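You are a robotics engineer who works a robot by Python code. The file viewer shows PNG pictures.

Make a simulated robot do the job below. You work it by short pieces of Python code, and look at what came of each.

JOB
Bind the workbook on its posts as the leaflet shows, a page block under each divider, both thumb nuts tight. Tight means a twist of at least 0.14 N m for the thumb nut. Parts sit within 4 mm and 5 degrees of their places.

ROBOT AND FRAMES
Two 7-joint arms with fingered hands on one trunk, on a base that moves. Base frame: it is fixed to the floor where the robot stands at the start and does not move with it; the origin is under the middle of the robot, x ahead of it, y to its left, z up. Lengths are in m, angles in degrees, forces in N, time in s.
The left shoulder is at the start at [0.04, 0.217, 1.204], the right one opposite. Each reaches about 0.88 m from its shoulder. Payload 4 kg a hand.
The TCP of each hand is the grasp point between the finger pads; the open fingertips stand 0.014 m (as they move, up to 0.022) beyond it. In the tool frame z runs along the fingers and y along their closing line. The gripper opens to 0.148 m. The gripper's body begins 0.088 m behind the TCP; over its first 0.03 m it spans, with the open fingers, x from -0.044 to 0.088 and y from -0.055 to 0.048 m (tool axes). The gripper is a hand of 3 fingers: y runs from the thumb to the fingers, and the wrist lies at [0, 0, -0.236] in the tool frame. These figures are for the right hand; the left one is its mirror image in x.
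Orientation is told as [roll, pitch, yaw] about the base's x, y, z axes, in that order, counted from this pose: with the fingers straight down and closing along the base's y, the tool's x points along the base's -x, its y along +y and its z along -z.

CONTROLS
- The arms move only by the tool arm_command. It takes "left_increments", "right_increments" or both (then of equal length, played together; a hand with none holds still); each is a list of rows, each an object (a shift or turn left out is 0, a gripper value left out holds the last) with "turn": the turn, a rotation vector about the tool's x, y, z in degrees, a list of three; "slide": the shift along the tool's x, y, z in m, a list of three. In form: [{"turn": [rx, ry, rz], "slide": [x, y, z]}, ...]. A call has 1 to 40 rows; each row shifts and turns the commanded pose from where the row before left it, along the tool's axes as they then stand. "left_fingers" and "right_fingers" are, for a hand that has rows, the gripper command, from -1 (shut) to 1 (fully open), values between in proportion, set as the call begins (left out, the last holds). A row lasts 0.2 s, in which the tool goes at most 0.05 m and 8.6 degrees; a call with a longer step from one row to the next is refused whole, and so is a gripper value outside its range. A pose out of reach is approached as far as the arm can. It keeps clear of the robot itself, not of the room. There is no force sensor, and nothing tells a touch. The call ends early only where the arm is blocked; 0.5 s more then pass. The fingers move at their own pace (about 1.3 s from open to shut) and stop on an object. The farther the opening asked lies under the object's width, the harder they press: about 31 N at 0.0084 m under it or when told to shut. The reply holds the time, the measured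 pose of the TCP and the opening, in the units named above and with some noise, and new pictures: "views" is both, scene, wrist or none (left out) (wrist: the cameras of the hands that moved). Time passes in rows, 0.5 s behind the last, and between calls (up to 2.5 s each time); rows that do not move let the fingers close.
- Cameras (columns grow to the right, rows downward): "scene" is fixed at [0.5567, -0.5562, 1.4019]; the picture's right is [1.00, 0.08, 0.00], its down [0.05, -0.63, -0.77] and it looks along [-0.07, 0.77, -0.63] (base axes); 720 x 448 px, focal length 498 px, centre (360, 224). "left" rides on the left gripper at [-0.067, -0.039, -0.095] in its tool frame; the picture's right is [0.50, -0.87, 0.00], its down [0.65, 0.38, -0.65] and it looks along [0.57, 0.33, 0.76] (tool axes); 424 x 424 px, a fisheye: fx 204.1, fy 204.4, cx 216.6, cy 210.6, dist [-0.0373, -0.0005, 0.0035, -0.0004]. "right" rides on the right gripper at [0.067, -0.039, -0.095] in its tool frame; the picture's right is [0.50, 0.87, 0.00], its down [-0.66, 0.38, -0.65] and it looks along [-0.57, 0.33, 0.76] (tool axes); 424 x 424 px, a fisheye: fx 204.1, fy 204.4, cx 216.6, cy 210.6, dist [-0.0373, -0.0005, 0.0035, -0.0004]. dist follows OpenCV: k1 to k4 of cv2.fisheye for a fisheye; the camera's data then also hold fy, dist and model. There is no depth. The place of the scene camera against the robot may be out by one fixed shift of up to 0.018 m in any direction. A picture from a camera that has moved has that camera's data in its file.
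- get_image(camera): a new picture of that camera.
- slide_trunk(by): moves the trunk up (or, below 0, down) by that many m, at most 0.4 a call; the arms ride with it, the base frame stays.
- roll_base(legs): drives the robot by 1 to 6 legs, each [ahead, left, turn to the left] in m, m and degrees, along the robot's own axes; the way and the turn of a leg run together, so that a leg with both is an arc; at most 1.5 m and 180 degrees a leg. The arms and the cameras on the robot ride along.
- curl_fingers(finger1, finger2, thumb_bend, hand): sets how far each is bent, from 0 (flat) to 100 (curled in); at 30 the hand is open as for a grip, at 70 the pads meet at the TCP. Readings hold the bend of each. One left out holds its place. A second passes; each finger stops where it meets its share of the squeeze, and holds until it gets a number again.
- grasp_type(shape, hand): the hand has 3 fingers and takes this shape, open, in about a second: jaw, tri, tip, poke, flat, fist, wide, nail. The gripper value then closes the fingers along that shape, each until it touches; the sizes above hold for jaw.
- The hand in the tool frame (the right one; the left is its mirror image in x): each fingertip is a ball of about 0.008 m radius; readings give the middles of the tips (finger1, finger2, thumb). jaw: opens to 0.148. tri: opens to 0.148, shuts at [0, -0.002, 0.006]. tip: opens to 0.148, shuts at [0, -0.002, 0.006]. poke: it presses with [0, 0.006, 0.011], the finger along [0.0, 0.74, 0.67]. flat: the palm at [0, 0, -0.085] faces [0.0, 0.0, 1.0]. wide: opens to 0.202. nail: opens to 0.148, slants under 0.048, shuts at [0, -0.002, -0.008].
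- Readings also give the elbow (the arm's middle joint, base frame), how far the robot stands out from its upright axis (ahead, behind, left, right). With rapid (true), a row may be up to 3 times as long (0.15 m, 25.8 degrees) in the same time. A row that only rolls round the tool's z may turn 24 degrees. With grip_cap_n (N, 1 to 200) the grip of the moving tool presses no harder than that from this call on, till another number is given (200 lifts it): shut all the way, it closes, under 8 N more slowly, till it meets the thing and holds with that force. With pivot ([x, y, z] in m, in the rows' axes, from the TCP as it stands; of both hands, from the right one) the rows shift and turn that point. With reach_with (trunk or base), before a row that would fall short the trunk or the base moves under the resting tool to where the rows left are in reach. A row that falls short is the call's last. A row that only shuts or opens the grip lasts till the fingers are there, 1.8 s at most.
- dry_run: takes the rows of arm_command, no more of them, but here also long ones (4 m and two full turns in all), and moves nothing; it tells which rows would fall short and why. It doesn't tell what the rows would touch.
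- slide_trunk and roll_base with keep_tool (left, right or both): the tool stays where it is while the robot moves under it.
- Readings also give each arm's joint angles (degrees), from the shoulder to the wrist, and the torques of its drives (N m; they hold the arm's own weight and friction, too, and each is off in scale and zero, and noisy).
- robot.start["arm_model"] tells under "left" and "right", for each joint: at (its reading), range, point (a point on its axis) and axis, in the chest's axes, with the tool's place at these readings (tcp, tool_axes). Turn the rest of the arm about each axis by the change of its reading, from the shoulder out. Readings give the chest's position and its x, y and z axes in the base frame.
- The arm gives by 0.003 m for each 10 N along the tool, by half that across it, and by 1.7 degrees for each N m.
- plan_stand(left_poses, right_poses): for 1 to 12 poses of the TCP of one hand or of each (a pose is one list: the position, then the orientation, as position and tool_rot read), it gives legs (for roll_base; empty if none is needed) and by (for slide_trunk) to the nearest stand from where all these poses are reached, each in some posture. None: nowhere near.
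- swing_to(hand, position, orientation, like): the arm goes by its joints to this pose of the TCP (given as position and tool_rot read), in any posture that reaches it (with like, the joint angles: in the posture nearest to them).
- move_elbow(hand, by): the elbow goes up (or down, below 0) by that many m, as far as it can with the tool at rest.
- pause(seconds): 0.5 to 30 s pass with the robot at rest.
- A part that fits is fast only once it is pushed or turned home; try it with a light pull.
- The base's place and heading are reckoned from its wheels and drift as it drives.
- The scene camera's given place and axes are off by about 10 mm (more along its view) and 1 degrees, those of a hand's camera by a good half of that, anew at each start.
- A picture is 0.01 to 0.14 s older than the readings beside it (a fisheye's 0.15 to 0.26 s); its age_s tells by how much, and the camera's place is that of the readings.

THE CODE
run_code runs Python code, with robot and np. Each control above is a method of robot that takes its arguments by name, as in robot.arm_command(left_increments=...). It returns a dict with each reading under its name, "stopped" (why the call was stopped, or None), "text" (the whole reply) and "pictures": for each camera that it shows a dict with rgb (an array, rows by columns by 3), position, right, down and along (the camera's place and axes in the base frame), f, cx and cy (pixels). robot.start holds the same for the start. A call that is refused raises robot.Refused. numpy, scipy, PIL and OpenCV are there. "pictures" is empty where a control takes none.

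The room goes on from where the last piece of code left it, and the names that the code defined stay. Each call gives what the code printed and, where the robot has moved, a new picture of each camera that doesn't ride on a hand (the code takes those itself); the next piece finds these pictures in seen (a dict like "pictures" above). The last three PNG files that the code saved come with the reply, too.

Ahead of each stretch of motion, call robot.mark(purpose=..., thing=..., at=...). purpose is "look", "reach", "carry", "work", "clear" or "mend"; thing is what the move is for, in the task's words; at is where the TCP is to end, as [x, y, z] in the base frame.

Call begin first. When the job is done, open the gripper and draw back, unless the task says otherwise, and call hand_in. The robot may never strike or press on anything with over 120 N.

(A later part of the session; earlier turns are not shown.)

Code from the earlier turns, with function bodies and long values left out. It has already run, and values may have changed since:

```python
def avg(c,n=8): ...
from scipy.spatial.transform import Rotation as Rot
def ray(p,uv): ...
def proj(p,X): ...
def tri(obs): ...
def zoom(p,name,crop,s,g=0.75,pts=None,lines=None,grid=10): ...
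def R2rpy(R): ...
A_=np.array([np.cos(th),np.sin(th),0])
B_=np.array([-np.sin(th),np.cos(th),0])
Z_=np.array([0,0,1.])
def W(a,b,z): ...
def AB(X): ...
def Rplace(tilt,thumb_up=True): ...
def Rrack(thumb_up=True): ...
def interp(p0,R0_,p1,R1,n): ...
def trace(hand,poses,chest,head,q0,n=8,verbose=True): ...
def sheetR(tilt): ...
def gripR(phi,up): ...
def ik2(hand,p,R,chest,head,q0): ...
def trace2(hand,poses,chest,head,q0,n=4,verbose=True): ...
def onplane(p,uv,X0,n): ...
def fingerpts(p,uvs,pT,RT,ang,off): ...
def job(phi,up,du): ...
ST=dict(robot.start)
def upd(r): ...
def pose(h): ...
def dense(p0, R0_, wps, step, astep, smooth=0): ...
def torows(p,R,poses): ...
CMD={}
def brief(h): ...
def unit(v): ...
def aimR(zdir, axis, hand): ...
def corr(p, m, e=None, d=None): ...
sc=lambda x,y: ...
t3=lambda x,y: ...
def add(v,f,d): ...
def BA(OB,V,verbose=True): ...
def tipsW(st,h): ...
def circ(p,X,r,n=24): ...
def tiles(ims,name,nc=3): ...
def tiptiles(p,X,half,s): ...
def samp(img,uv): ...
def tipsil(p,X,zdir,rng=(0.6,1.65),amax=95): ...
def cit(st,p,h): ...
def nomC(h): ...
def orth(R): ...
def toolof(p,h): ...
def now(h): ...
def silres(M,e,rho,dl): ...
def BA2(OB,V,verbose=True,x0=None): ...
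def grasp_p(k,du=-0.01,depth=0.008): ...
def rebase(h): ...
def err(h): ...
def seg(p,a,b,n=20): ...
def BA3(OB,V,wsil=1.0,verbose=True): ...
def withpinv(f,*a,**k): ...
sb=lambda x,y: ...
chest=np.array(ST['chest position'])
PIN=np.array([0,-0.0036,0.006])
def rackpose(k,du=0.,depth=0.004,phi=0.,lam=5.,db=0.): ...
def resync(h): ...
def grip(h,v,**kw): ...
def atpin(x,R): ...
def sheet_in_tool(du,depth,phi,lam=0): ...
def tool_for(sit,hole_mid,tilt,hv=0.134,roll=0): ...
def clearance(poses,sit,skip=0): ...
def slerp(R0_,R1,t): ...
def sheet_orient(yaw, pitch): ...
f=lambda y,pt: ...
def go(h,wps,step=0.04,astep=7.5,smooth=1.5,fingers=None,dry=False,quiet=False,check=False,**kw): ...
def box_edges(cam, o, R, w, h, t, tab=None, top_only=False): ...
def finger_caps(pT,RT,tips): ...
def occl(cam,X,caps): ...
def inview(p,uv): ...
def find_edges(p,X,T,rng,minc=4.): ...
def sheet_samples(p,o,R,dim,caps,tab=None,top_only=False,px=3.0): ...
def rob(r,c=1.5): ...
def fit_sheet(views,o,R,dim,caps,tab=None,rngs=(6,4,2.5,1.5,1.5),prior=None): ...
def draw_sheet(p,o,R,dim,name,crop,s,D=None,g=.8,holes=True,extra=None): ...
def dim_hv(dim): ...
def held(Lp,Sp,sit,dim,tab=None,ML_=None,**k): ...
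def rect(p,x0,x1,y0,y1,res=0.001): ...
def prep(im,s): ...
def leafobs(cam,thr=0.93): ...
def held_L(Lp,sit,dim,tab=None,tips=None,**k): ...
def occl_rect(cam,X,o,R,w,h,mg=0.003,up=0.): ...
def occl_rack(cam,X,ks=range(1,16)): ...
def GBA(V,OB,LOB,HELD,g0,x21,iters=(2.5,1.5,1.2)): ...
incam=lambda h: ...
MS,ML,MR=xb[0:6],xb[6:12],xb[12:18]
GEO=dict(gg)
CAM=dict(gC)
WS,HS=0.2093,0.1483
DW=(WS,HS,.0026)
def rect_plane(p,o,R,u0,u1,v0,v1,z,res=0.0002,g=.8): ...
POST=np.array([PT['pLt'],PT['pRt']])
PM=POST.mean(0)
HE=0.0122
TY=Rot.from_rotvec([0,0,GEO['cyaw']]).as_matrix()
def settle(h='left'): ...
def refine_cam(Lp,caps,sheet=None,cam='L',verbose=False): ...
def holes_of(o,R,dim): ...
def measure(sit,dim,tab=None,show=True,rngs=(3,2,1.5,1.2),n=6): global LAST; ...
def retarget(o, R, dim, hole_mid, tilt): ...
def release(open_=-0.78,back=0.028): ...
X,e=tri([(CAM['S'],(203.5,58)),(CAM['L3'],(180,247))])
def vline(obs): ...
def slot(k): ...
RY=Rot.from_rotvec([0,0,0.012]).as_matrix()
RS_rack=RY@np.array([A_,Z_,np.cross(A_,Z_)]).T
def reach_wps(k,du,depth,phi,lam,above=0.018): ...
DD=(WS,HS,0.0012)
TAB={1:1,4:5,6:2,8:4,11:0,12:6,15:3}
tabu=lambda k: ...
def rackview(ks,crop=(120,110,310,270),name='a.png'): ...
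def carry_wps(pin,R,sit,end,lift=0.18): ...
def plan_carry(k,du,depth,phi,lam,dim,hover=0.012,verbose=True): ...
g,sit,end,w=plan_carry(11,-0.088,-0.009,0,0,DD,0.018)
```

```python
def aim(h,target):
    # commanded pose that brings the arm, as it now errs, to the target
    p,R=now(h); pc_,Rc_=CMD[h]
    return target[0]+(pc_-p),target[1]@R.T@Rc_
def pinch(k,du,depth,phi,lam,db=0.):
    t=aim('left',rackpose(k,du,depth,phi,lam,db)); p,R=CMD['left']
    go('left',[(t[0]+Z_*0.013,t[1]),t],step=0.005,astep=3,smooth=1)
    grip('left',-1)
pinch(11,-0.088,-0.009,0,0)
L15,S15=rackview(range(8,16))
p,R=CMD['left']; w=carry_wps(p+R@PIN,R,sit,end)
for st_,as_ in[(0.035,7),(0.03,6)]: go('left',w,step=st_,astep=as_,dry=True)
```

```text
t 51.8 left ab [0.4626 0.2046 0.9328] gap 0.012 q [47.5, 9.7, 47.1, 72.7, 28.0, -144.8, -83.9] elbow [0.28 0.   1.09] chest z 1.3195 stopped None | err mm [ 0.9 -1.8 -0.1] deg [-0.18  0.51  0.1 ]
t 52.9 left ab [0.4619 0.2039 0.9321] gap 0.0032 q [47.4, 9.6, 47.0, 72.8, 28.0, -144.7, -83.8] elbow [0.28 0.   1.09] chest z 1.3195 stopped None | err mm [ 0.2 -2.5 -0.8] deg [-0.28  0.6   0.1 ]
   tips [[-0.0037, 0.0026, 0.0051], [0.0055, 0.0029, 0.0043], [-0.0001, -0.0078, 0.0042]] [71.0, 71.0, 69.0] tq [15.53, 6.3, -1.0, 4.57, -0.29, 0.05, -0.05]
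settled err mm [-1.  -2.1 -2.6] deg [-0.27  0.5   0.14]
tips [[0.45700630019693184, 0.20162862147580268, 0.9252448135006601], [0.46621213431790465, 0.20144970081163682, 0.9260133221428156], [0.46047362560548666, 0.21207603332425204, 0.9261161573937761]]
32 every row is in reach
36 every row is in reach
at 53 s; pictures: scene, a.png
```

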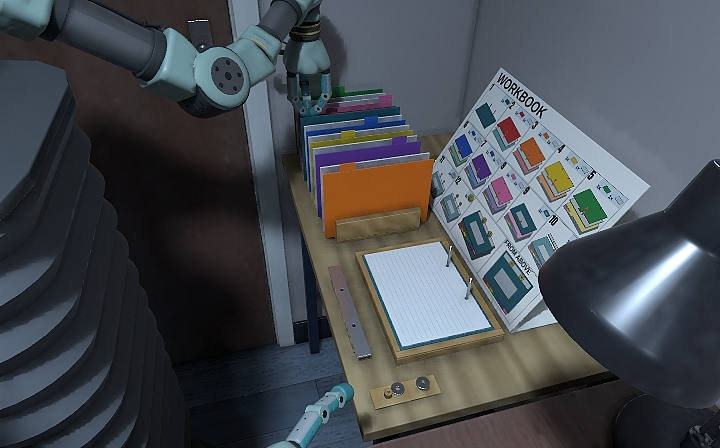

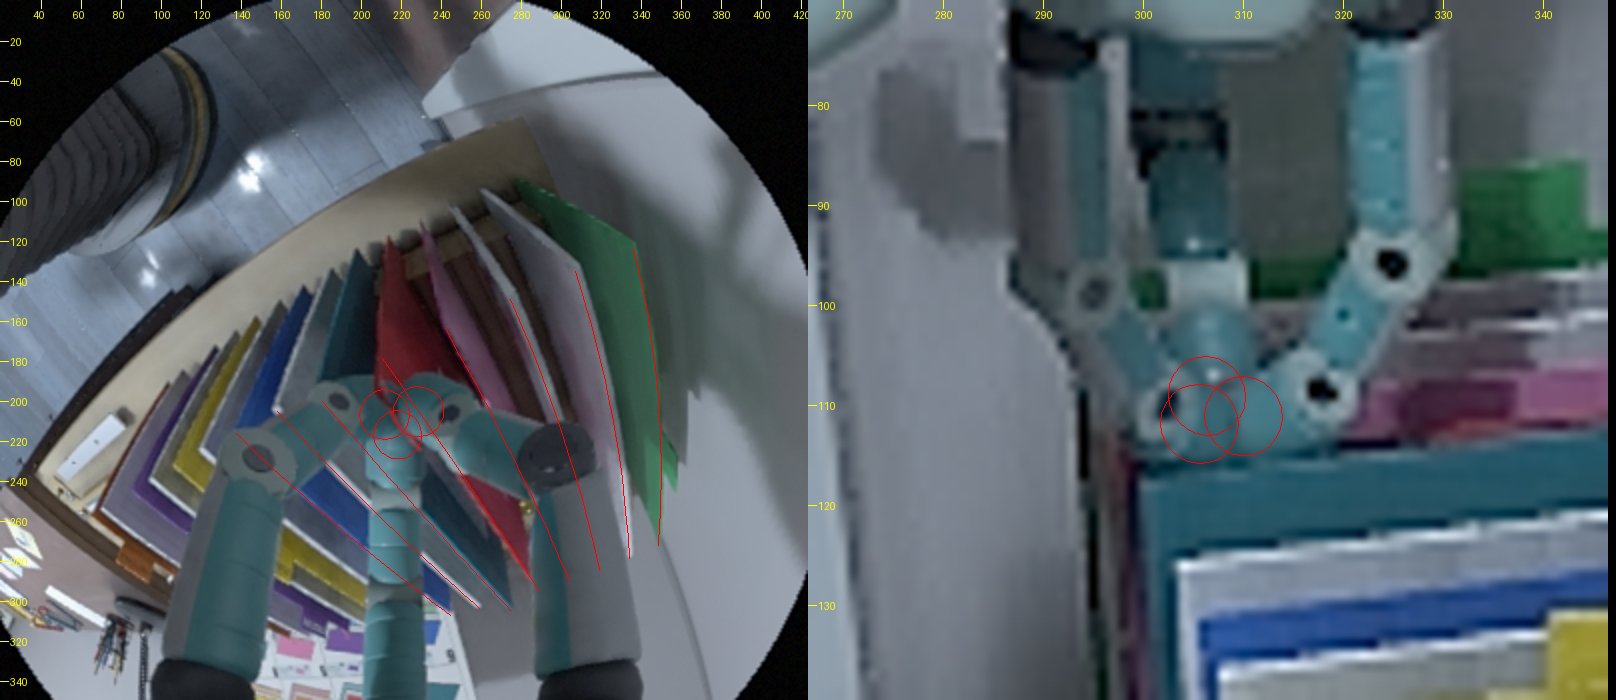

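```python
robot.mark(purpose='carry',thing='red divider onto the posts',at=end[0].tolist())
go('left',w[:3],step=0.03,smooth=1.5)
S16=avg('scene',6); L16=avg('left',6)
s16=held(L16,S16,sit,DD,tab=tabu(11),rngs=(8,5,3,2,1.5))
print(s16[0][0],sit[0],np.degrees(Rot.from_matrix(sit[1].T@s16[0][1]).as_rotvec()),s16[4])
st_,o,R,D,info,ps,pc=s16
tiles([draw_sheet(ps,o,R,DD,None,(270,0,420,130),5),draw_sheet(pc,o,R,DD,None,(100,60,360,340),3)],'a.png',2)
```

```text
t 55.3 left ab [0.4622 0.2045 1.1117] gap 0.0032 q [75.6, 3.1, 62.2, 79.5, -5.2, -152.2, -99.8] elbow [ 0.36 -0.04  1.25] chest z 1.3215 stopped None | err mm [ 0.5 -1.9 -1.3] deg [-0.1   0.3   0.01]
[ 0.088  -0.003   0.0184] [ 0.0887 -0.0026  0.015 ] [ 1.298   1.0877 -2.0404] [(108, 0.18, 1.0), (65, 0.2, 0.97)]
at 55 s; pictures: scene, a.png
```

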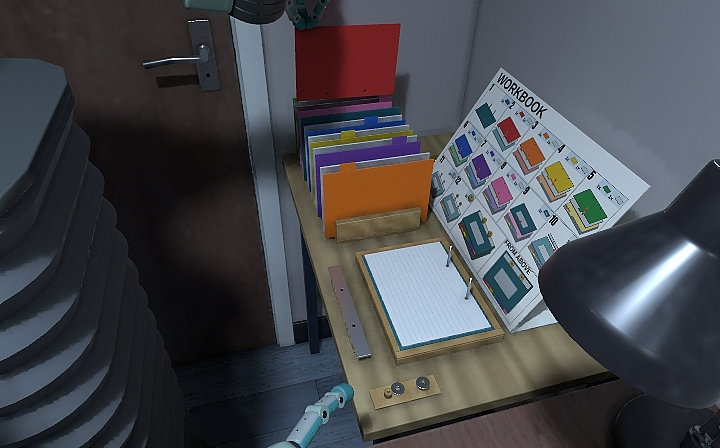

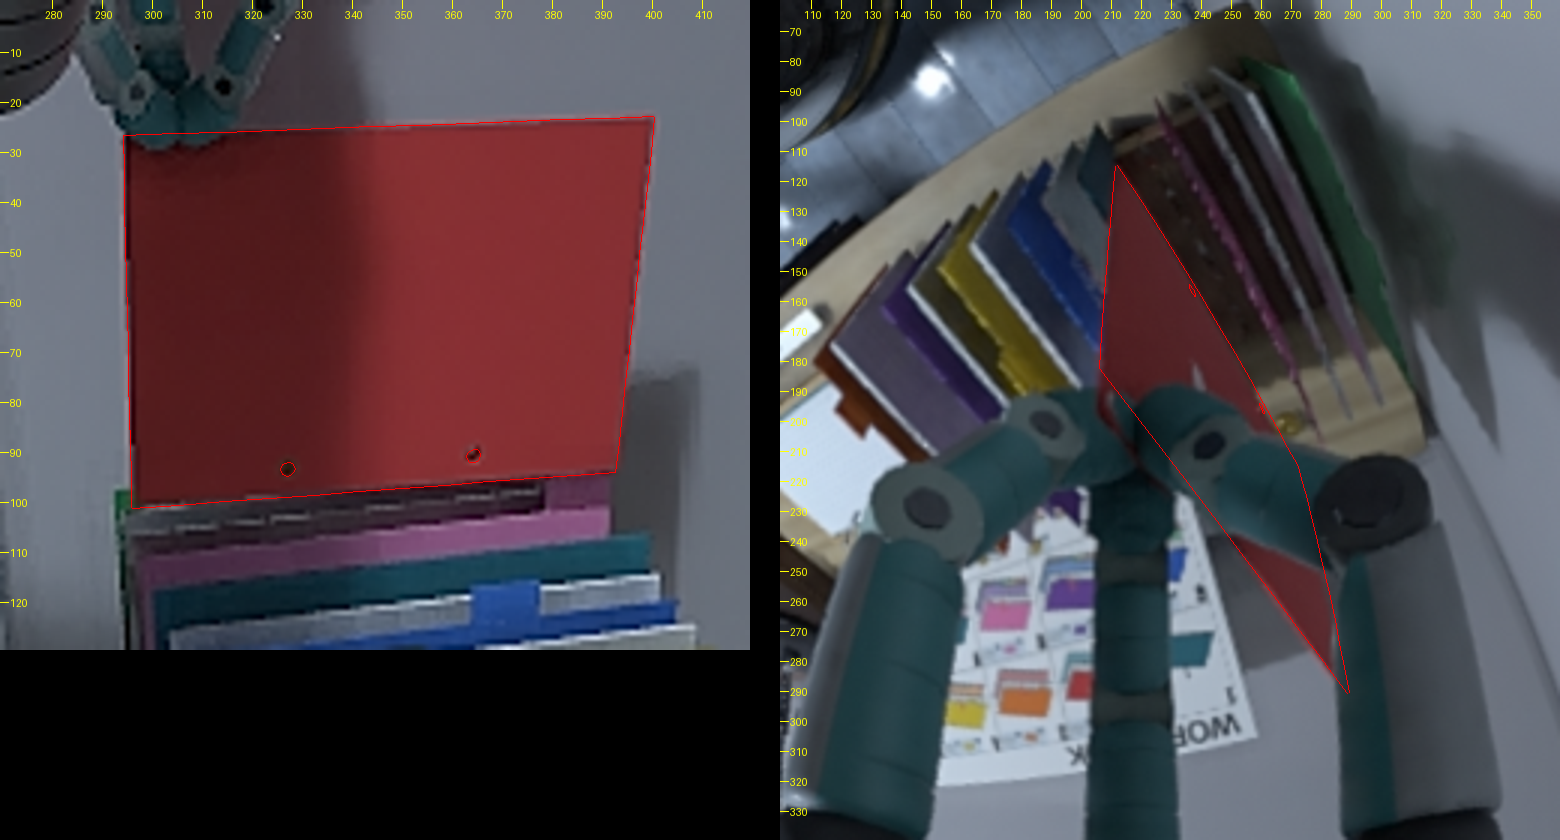

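```python
sit=s16[0]; end=tool_for(sit,PM+Z_*0.02,8,hv=HS-HE)
w2=w[3:-2]+[(end[0]+W(-.003,0,.03),end[1]),(end[0],end[1],0.015)]
go('left',w2,step=0.035,astep=7,smooth=2,check=True)
sit_,o,R,H=measure(sit,DD,tabu(11),rngs=(8,5,3,2,1.5,1.2))
print(np.degrees(Rot.from_matrix(sit[1].T@sit_[1]).as_rotvec()))
```

```text
t 61.5 left ab [ 0.4891 -0.1177  0.8732] gap 0.0031 q [-8.8, 0.2, -5.8, 96.4, -30.7, -9.9, -145.0] elbow [-0.02 -0.08  0.95] chest z 1.321 stopped None | err mm [-0.3 -3.7  0.6] deg [-0.26  0.39 -0.04]
  cam fix 8 9 [-0.   0.1 -0.2] [0.8 0.5 1. ]
  holes-tips mm [[-2.7, 0.1, 17.2], [-2.0, -0.0, 14.9]] fit [(118, 0.16, 0.97), (68, 0.17, 0.87)] tilt 9.4 in hand [85.2 -1.  17.8]
  scene-only px diff [[-0.12, 0.03], [-0.33, 0.03]] [(117, 0.08, 0.98)]
[-1.0038 -1.8638 -0.7185]
at 62 s; pictures: scene, a.png
```

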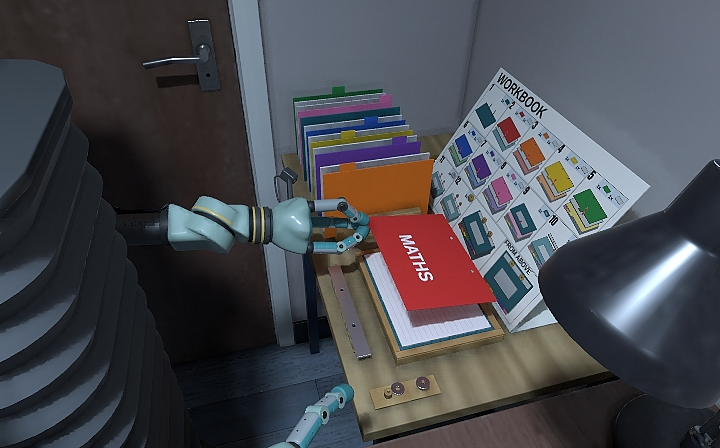

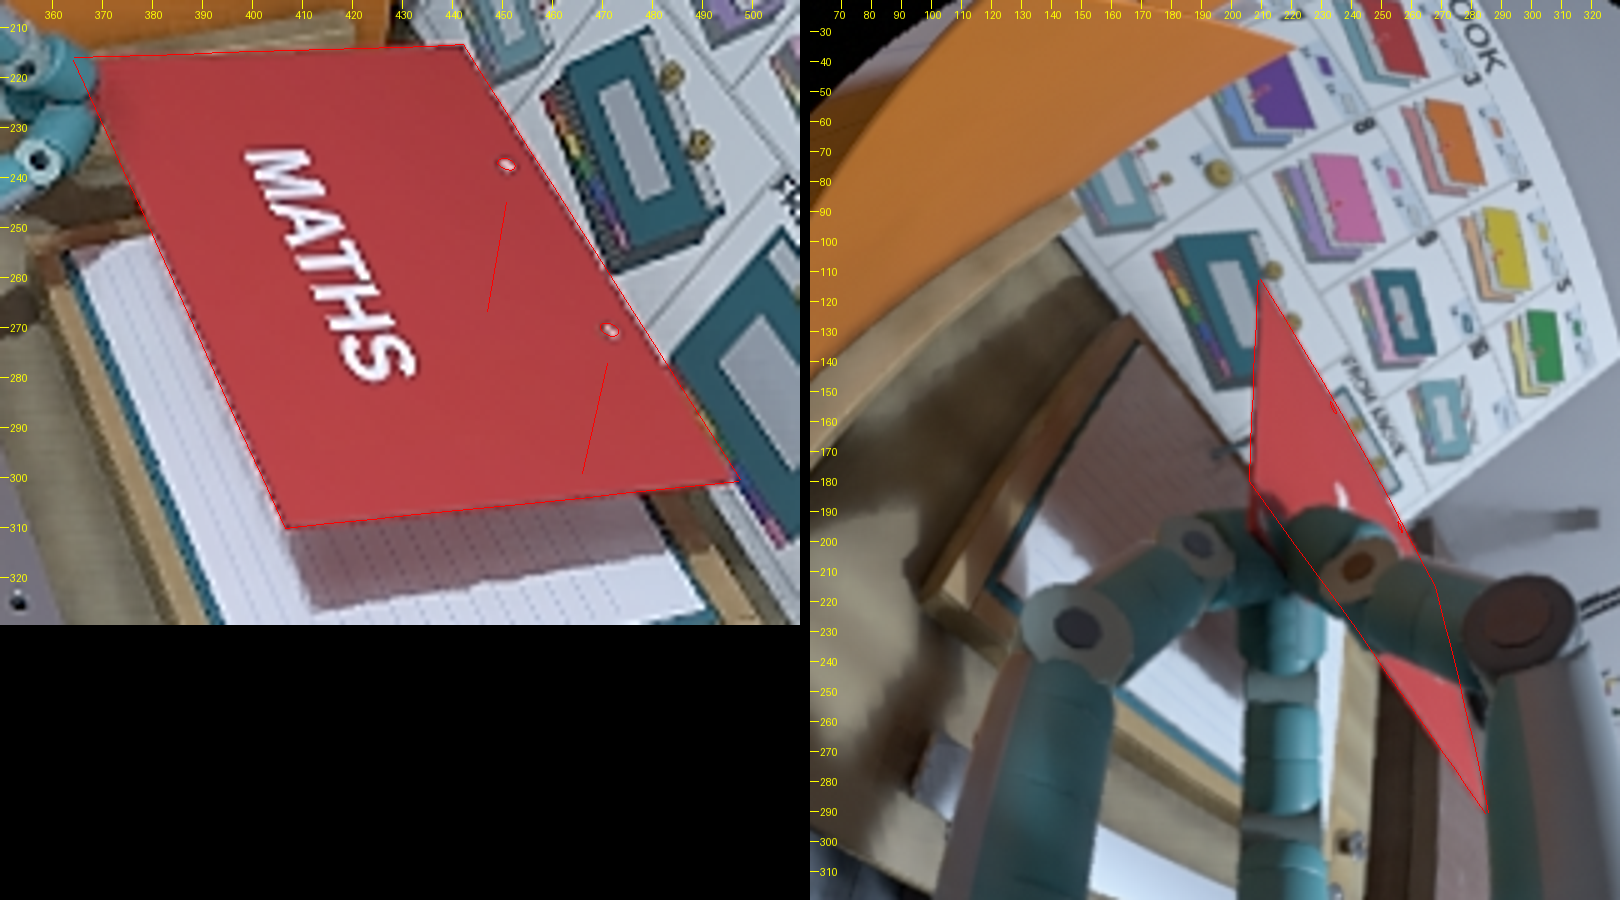

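```python
r=upd(robot.move_elbow(hand='left',by=0.07)); brief('left'); print([l for l in r['text'].split('\n') if not l.split(':')[0].startswith(('left_','right_','chest','t','robot','stands'))])
sit,o,R,H=measure(sit_,DD,tabu(11),rngs=(4,3,2,1.5,1.2))
```

```text
t 64.2 left ab [ 0.4907 -0.1157  0.873 ] gap 0.0031 q [17.6, 34.7, -68.3, 96.5, -41.0, -67.3, -57.3] elbow [0.11 0.11 1.02] chest z 1.319 stopped None | err mm [ 1.3 -1.8  0.4] deg [-0.26  0.39 -0.04]
[]
  cam fix 7 9 [ 0.4 -0.7 -0.2] [ 1.5 -0.6 -2.3]
  holes-tips mm [[-1.5, 0.8, 16.6], [-0.9, 0.7, 14.3]] fit [(117, 0.16, 0.99), (65, 0.19, 0.92)] tilt 9.3 in hand [87.3 -0.7 18.2]
  scene-only px diff [[-0.25, 0.06], [-0.36, 0.07]] [(117, 0.11, 0.97)]
at 64 s; pictures: scene, a.png
```

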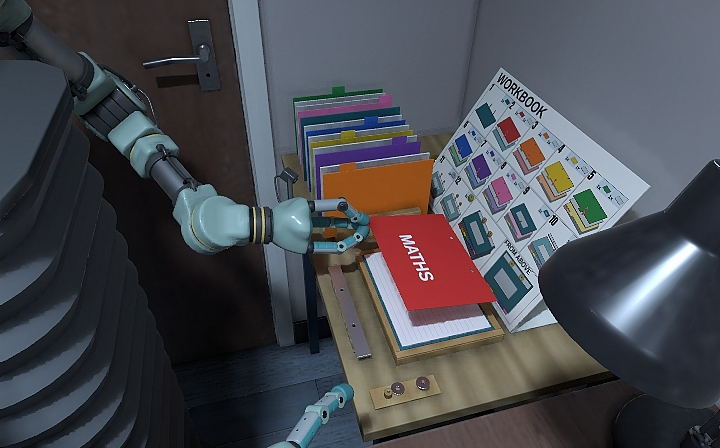

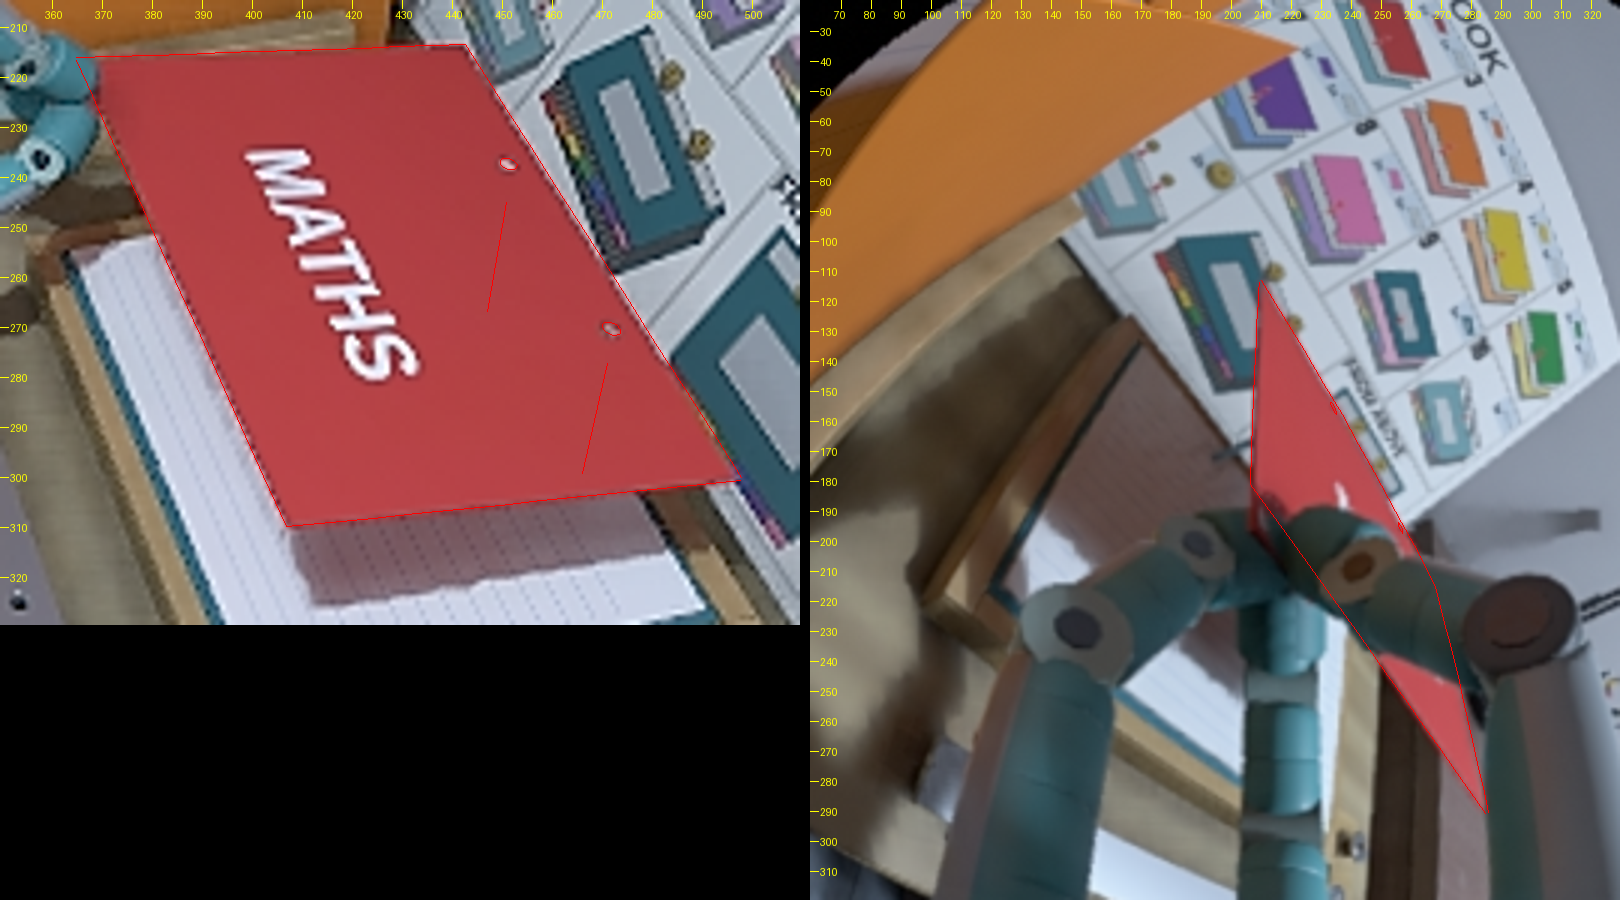

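```python
STACK=GEO['cz']+0.0026
def thread(sit,o,R,dim,tab=None,tilt=8):
    go('left',[retarget(o,R,dim,PM+Z_*0.0045,tilt)],step=0.006,astep=2,smooth=1,quiet=True)
    sit,o,R,H=measure(sit,dim,tab,show=False); e=np.linalg.norm((H-POST)[:,:2],axis=1).max()
    if e>0.0022:
        go('left',[retarget(o,R,dim,PM+Z_*0.0035,tilt)],step=0.006,astep=2,smooth=1,quiet=True)
        sit,o,R,H=measure(sit,dim,tab,show=False); e=np.linalg.norm((H-POST)[:,:2],axis=1).max()
        assert e<0.0022
    go('left',[retarget(o,R,dim,PM+Z_*0.002,tilt),retarget(o,R,dim,PM-Z_*0.010,tilt)],step=0.004,astep=3,smooth=1,quiet=True)
    s2_,o,R,H=measure(sit,dim,tab); d=np.degrees(Rot.from_matrix(sit[1].T@s2_[1]).as_rotvec()); dz=(H-POST)[:,2]
    print('  turn in grip',d.round(2))
    ok=np.abs(d[:2]).max()<1.2 and dz.max()<-0.007 and np.linalg.norm((H-POST)[:,:2],axis=1).max()<0.0022
    return ok,s2_,o,R
def lower(o,R,dim,tilt=8):
    H=holes_of(o,R,dim).mean(0); pinz=(LAST['pT']+LAST['RT']@PIN)[2]
    z=max(STACK+0.008,0.812-(pinz-H[2])); z=min(z,H[2]); t=PM.copy(); t[2]=z
    go('left',[retarget(o,R,dim,t,tilt)],step=0.007,astep=3,smooth=1)
ok,sit,o,R=thread(sit,o,R,DD,tabu(11)); print(ok)
```

```text
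cam fix 8 8 [-0.2 -0.5  0.2] [-0.  -0.8 -3.3]
  holes-tips mm [[0.5, -0.1, 4.6], [0.6, -0.2, 4.4]] fit [(116, 0.16, 1.0), (62, 0.18, 0.94)] tilt 7.6 in hand [86.8 -1.2 17.6]
  scene-only px diff [[-0.27, 0.17], [-0.58, 0.18]] [(116, 0.08, 1.0)]
  cam fix 6 8 [ 0.2 -0.4  0.3] [-0.6 -1.8 -1.1]
  holes-tips mm [[0.3, -0.1, -9.3], [0.0, -0.2, -9.1]] fit [(116, 0.09, 1.0), (63, 0.28, 0.92)] tilt 8.1 in hand [86.9 -1.5 18.6]
  scene-only px diff [[0.06, -0.0], [0.05, -0.04]] [(116, 0.07, 1.0)]
  turn in grip [0.25 0.08 0.11]
True
at 67 s; pictures: scene, a.png
```

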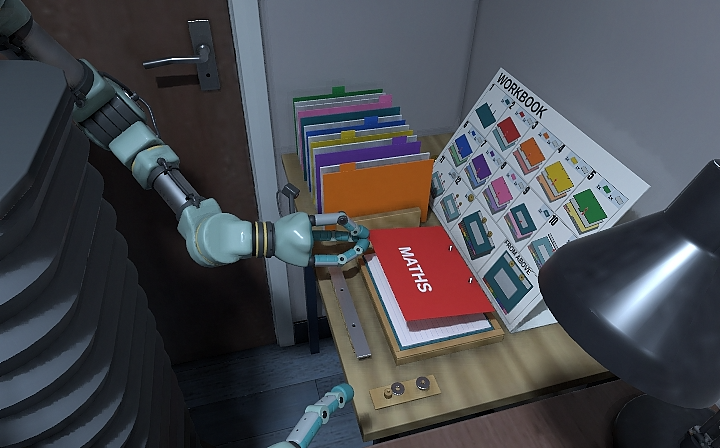

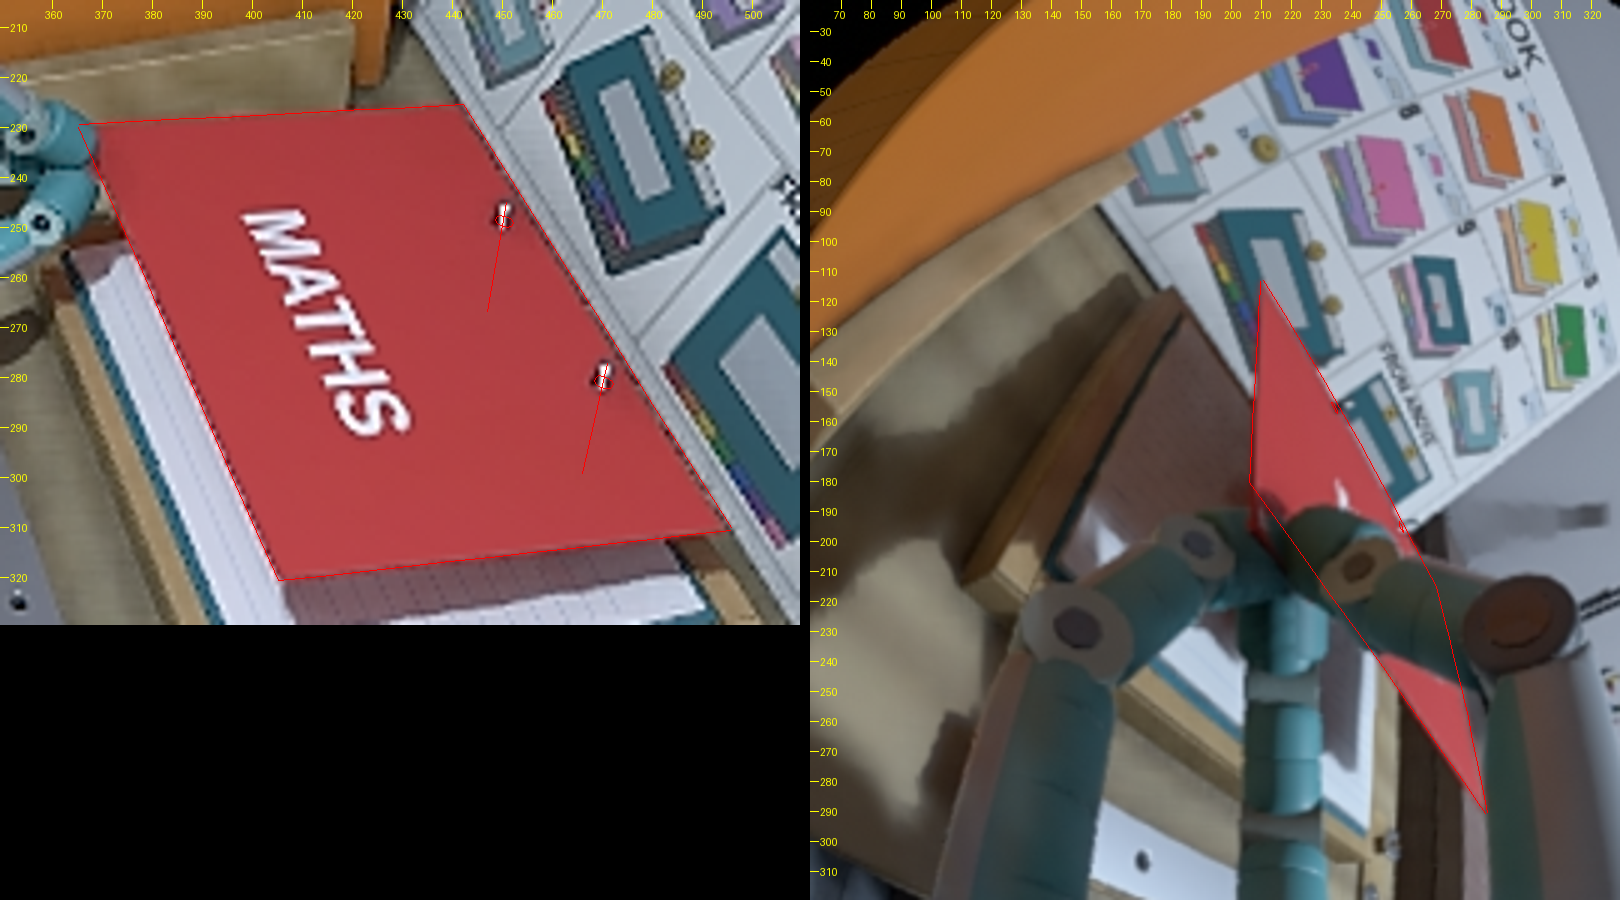

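```python
def stackview(name='b.png',dim=None,tab=None):
    global STACK
    S=avg('scene',6); ps=corr(S,MS); Rs=TY@sheetR(0); c=PM.copy(); c[2]=STACK+dim[2]/2
    o=c+Rs@[0,dim[1]-dim_hv(dim),0]; caps=finger_caps(*now('left'),ST['left_fingertips'])
    L=avg('left',4); pc=refine_cam(L,caps)
    ls=lambda p:[proj(p,o+np.linspace(a,b,12)@Rs.T) for a,b,_ in box_edges(p['position'],o,Rs,*dim,top_only=True)]
    Rr_=avg('right',4)
    tiles([zoom(ps,None,(345,220,515,365),5,.9,lines=ls(ps)),zoom(pc,None,(40,30,300,300),3,.8,lines=ls(pc)),zoom(Rr_,None,(165,150,285,240),7,.8)],name,3)
    STACK+=dim[2]
robot.mark(purpose='carry',thing='red divider down the posts',at=W(.49,-.115,.815).tolist())
lower(o,R,DD)
robot.mark(purpose='clear',thing='red divider',at=W(.45,-.115,.84).tolist())
release()
stackview(dim=DD)
```

```text
t 68.4 left ab [ 0.4905 -0.116   0.8094] gap 0.0031 q [16.7, 29.4, -69.8, 79.7, -54.5, -63.1, -41.8] elbow [0.11 0.08 1.  ] chest z 1.3191 stopped None | err mm [ 0.5 -3.1 -0.3] deg [-0.46  0.44 -0.01]
t 71.7 left ab [ 0.4513 -0.1141  0.8382] gap 0.0157 q [11.9, 33.8, -68.3, 92.0, -51.4, -67.1, -47.7] elbow [0.08 0.1  1.01] chest z 1.3191 stopped None | err mm [ 0.8 -2.6  0.8] deg [-0.36  0.44 -0.01]
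at 72 s; pictures: scene
```

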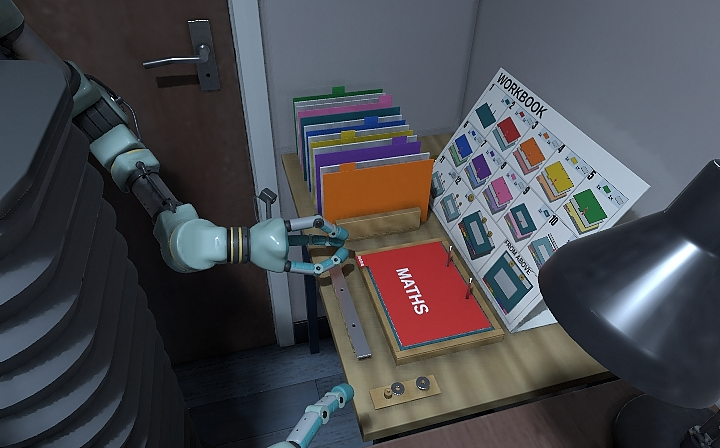

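View /workdir/runs/start0/b.png

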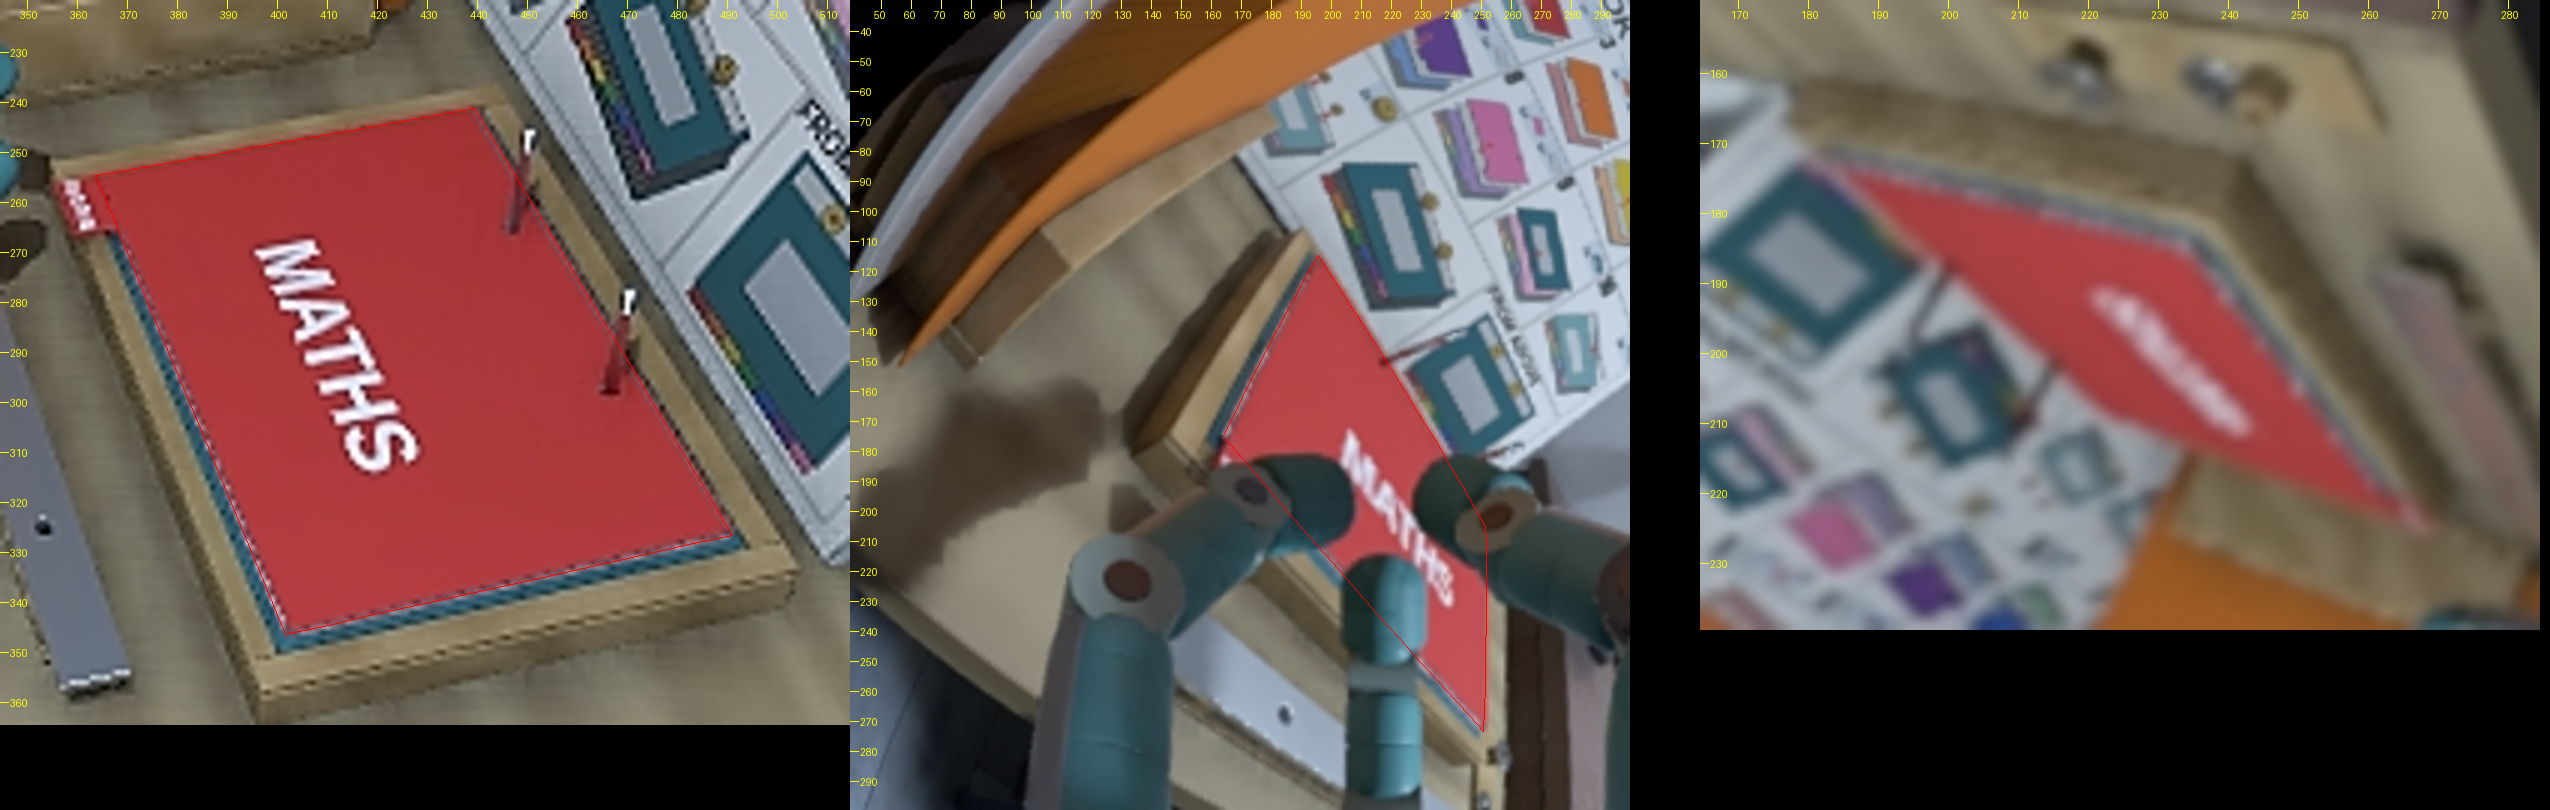

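```python
IN_RACK=[1,2,4,5,6,7,8,9,10,12,13,14,15]
def hand_spheres(r=0.013):
    S=[]
    for ang in(30,150,270):
        e=np.array([np.cos(np.radians(ang)),np.sin(np.radians(ang)),0])
        S+=[(e*r+[0,0,.006],.009),(e*(r+.018)+[0,0,-.011],.0105),(e*(.046)+[0,0,-.041],.012),(e*.04+[0,0,-.085],.014)]
    S+=[(np.array([-.069,-.037,-.103]),.024),(np.array([0,0,-.13]),.05),(np.array([0,0,-.19]),.05),(np.array([0,0,-.236]),.065)]
    return np.array([s[0] for s in S]),np.array([s[1] for s in S])
def hand_clear(poses,ks=None):
    C,r=hand_spheres(); out=[]
    for p,R in poses:
        X=p+C@R.T; d=9
        for k in (IN_RACK if ks is None else ks):
            Y=(X-slot(k))@RS_rack; bx=[((-.105,-.15),(.105,.008 if k==10 else 0))]
            if k in TAB: bx.append(((tabu(k)-.015,0),(tabu(k)+.015,.016)))
            for lo,hi in bx:
                dd=np.maximum(np.maximum(np.r_[lo,0]-Y,Y-np.r_[hi,0]),0); d=min(d,(np.linalg.norm(dd,axis=1)-r).min())
        Y=AB(X); wall=np.where((Y[:,0]<.392+r)&(Y[:,0]>.31),.337,.351)-Y[:,1]-r
        out.append((d,wall.min()))
    return np.array(out)
def reach_wps(k,du,depth,phi,lam,above=0.016,db=0.):
    Rts=gripR(phi,True).T; f=lambda y,pt:sheet_orient(y,pt)@Rts.T
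    p,R=CMD['left']; s=AB(p); pre=rackpose(k,du,depth-above,phi,lam,db); e=AB(pre[0]+pre[1]@PIN)
    mix=lambda t:s[0]+(e[0]-s[0])*t; bb=lambda t:s[1]+(e[1]-s[1])*t
    return [atpin(W(mix(.3)+.015,bb(.1),0.935),f(-88,62)),atpin(W(mix(.7)+.01,bb(.55),0.985),f(-62,33)),atpin(W(e[0],e[1]-.012,max(e[2]+.025,.97)),f(-10,5+min(lam,0))),pre+(0.02,)]
def stackview(name='b.png',dim=None,tab=None):
    global STACK
    S=avg('scene',6); ps=corr(S,MS); Rs=TY@sheetR(0); c=PM.copy(); c[2]=STACK+dim[2]/2
    o=c+Rs@[0,dim[1]-dim_hv(dim),0]; caps=finger_caps(*now('left'),ST['left_fingertips'])
    L=avg('left',4); pc=refine_cam(L,caps)
    ls=lambda p:[proj(p,o+np.linspace(a,b,12)@Rs.T) for a,b,_ in box_edges(p['position'],o,Rs,*dim,top_only=True)]
    tiles([zoom(ps,None,(345,220,505,365),5,.9,lines=ls(ps)),zoom(pc,None,(40,40,300,280),3,.8,lines=ls(pc))],name,2)
    STACK+=dim[2]
JOB=dict(k=2,du=0.0,depth=0.0065,phi=0,lam=-4)
w=reach_wps(**JOB); print(hand_clear(dense(*CMD['left'],w,0.04,7.5,2)).round(3).T)
g,sit,end,wc=plan_carry(**JOB,dim=DW)
go('left',w,smooth=2,dry=True)
```

```text
[[0.053 0.047 0.04  0.035 0.039 0.035 0.035 0.038 0.042 0.042 0.04  0.039 0.037 0.037 0.037 0.037 0.037 0.033 0.018 0.007 0.004]
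 [0.351 0.35  0.349 0.346 0.355 0.349 0.343 0.336 0.33  0.324 0.319 0.314 0.309 0.304 0.3   0.296 0.291 0.287 0.279 0.269 0.265]]
[[ 0.     0.     0.     0.     0.     0.     0.     0.011  0.016  0.019  0.021  0.022  0.021  0.021  0.023  0.025  0.026  0.026  0.026  0.029  0.032
   0.034  0.029  0.032  0.049  0.057  0.061  0.065  0.066  0.066  0.066]
 [ 0.026  0.031  0.038  0.051  0.068  0.085  0.101  0.112  0.116  0.118  0.12   0.12   0.12   0.12   0.121  0.122  0.122  0.12   0.119  0.119  0.12
   0.12   0.12   0.121  0.119  0.109  0.095  0.083  0.073  0.066  0.063]
 [ 0.009  0.009  0.008  0.008  0.008  0.008  0.008  0.01   0.021  0.032  0.042  0.051  0.059  0.065  0.069  0.071  0.069  0.061  0.05   0.038  0.024
   0.005 -0.022 -0.053 -0.078 -0.087 -0.091 -0.095 -0.096 -0.096 -0.096]]
21 every row is in reach
at 72 s; pictures: scene
```

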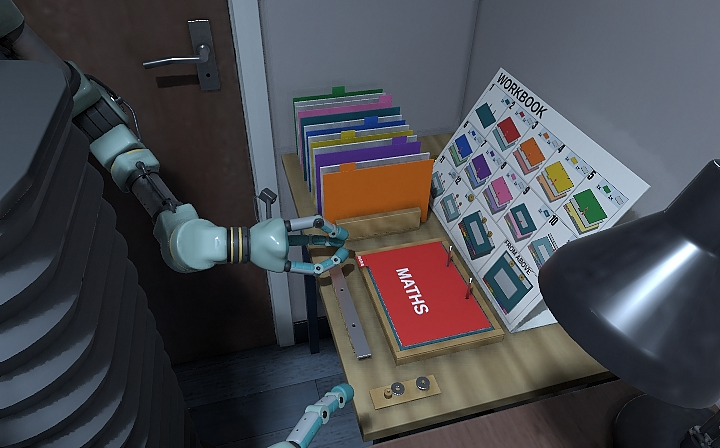

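```python
robot.mark(purpose='reach',thing='second page block',at=g[0].tolist())
go('left',reach_wps(**JOB,above=0.019),smooth=2,fingers=-0.87,check=True)
_=rackview([1,2,4,5,6])
```

```text
t 76.9 left ab [0.5522 0.0025 0.936 ] gap 0.0096 q [47.2, 22.2, -20.0, 67.7, 87.7, -137.7, -26.5] elbow [0.28 0.05 1.11] chest z 1.3215 stopped None | err mm [ 1.3 -2.3 -0.4] deg [-0.    0.1  -0.09]
settled err mm [ 0.5 -2.9 -0.6] deg [ 0.05  0.05 -0.01]
tips [[0.5413605720435837, -0.005294339160977902, 0.9306310863230802], [0.5624520200322461, -0.004426813510535018, 0.9308723765785213], [0.5513345853343534, 0.013878918503686437, 0.9293062280665345]]
at 77 s; pictures: scene, a.png
```

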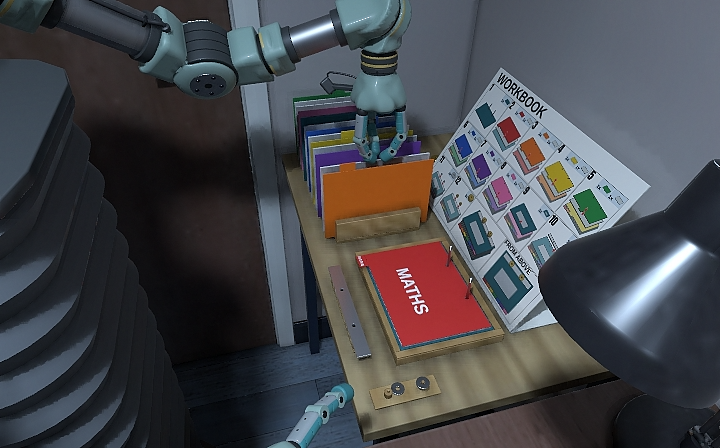

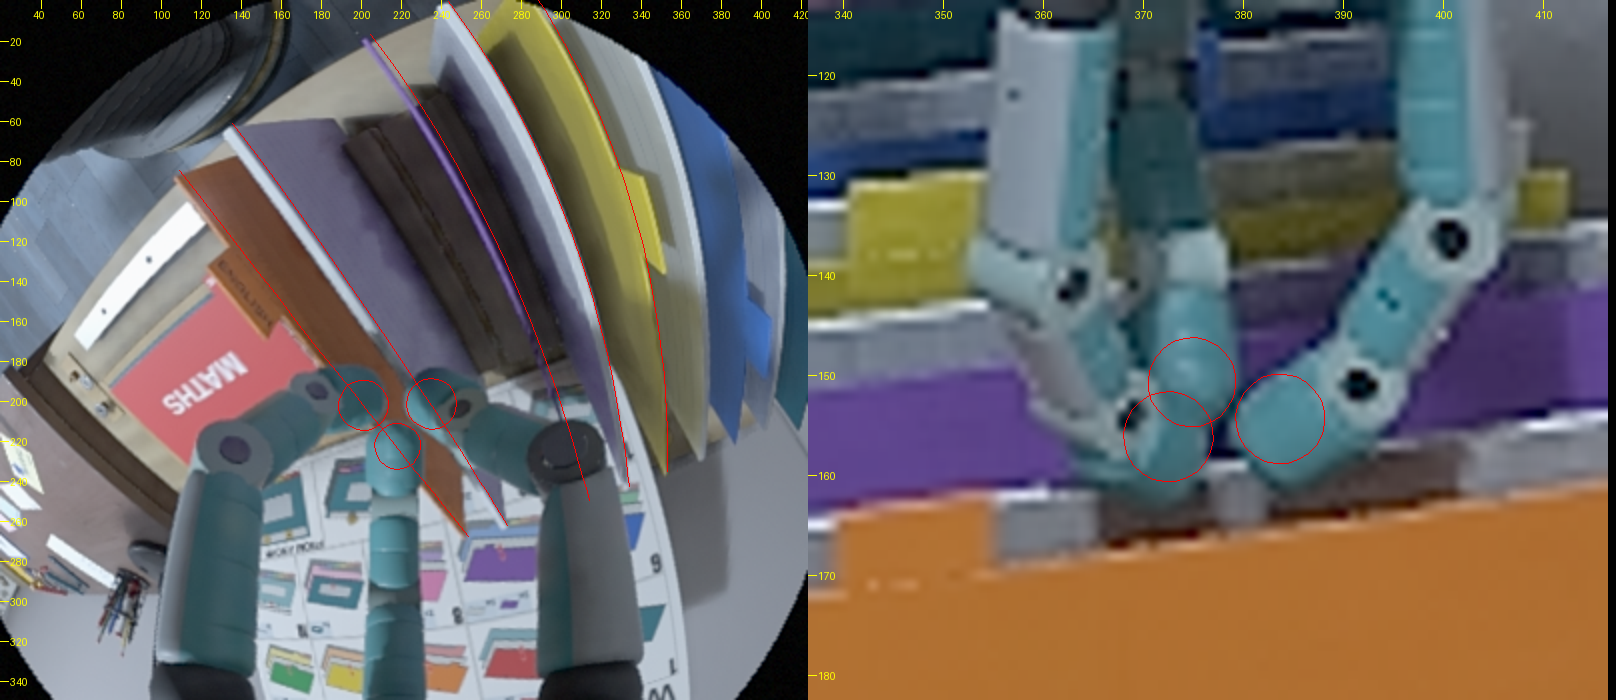

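```python
def fetch(JOB,dim,thing,db=-0.0005,hover=0.012,tab=None):
    resync('left')
    t=rackpose(**JOB,db=db)
    go('left',[(t[0]+Z_*0.013,t[1]),t],step=0.005,astep=3,smooth=1)
    grip('left',-1)
    assert 0.0015<ST['left_finger_gap']<0.0065,'unexpected opening'
    IN_RACK.remove(JOB['k'])
    g,sit,end,wc=plan_carry(**JOB,dim=dim,hover=hover,verbose=False)
    p,R=CMD['left']; w=carry_wps(p+R@PIN,R,sit,end)
    robot.mark(purpose='carry',thing=thing+' onto the posts',at=end[0].tolist())
    for st_,as_ in[(0.035,7),(0.03,6),(0.04,7.5)]:
        if go('left',w,step=st_,astep=as_,smooth=1.5,dry=True): break
    else: raise RuntimeError('no carry found')
    go('left',w,step=st_,astep=as_,smooth=1.5)
    return measure(sit,dim,tab,rngs=(7,5,3,2,1.5,1.2))
sit,o,R,H=fetch(JOB,DW,'second page block')
```

```text
t 78.3 left ab [0.5508 0.0046 0.9172] gap 0.0096 q [46.2, 21.9, -19.9, 65.6, 83.6, -132.9, -31.2] elbow [0.27 0.05 1.1 ] chest z 1.3215 stopped None | err mm [-0.   0.2 -0.2] deg [-0.    0.2  -0.09]
t 79.2 left ab [0.5506 0.0051 0.9169] gap 0.0032 q [46.1, 22.0, -19.9, 65.6, 83.5, -132.9, -31.2] elbow [0.27 0.05 1.11] chest z 1.3215 stopped None | err mm [-0.2  0.7 -0.5] deg [-0.    0.2  -0.09]
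   tips [[-0.005, 0.0038, 0.0053], [0.0052, 0.0041, 0.0044], [-0.0003, -0.01, 0.005]] [71.0, 71.0, 68.0] tq [17.42, 4.33, 4.99, 4.76, -0.23, 0.23, -0.05]
31 every row is in reach
t 86.4 left ab [ 0.5049 -0.202   0.8628] gap 0.0032 q [38.1, 22.1, -99.9, 86.5, -18.6, -95.6, -35.6] elbow [0.22 0.03 1.04] chest z 1.3195 stopped None | err mm [-1.  -0.3  2. ] deg [-0.1   0.3  -0.02]
  cam fix 6 16 [-0.3  0.  -0.5] [ 1.1  0.6 -1.3]
  holes-tips mm [[-1.1, -2.1, 11.5], [-1.3, -2.2, 10.3]] fit [(107, 0.18, 0.95), (106, 0.07, 1.0)] tilt 9.2 in hand [ 1.4 -2.  -0.9]
  scene-only px diff [[0.04, 0.06], [-0.07, 0.03]] [(105, 0.13, 0.98)]
at 86 s; pictures: scene, a.png
```

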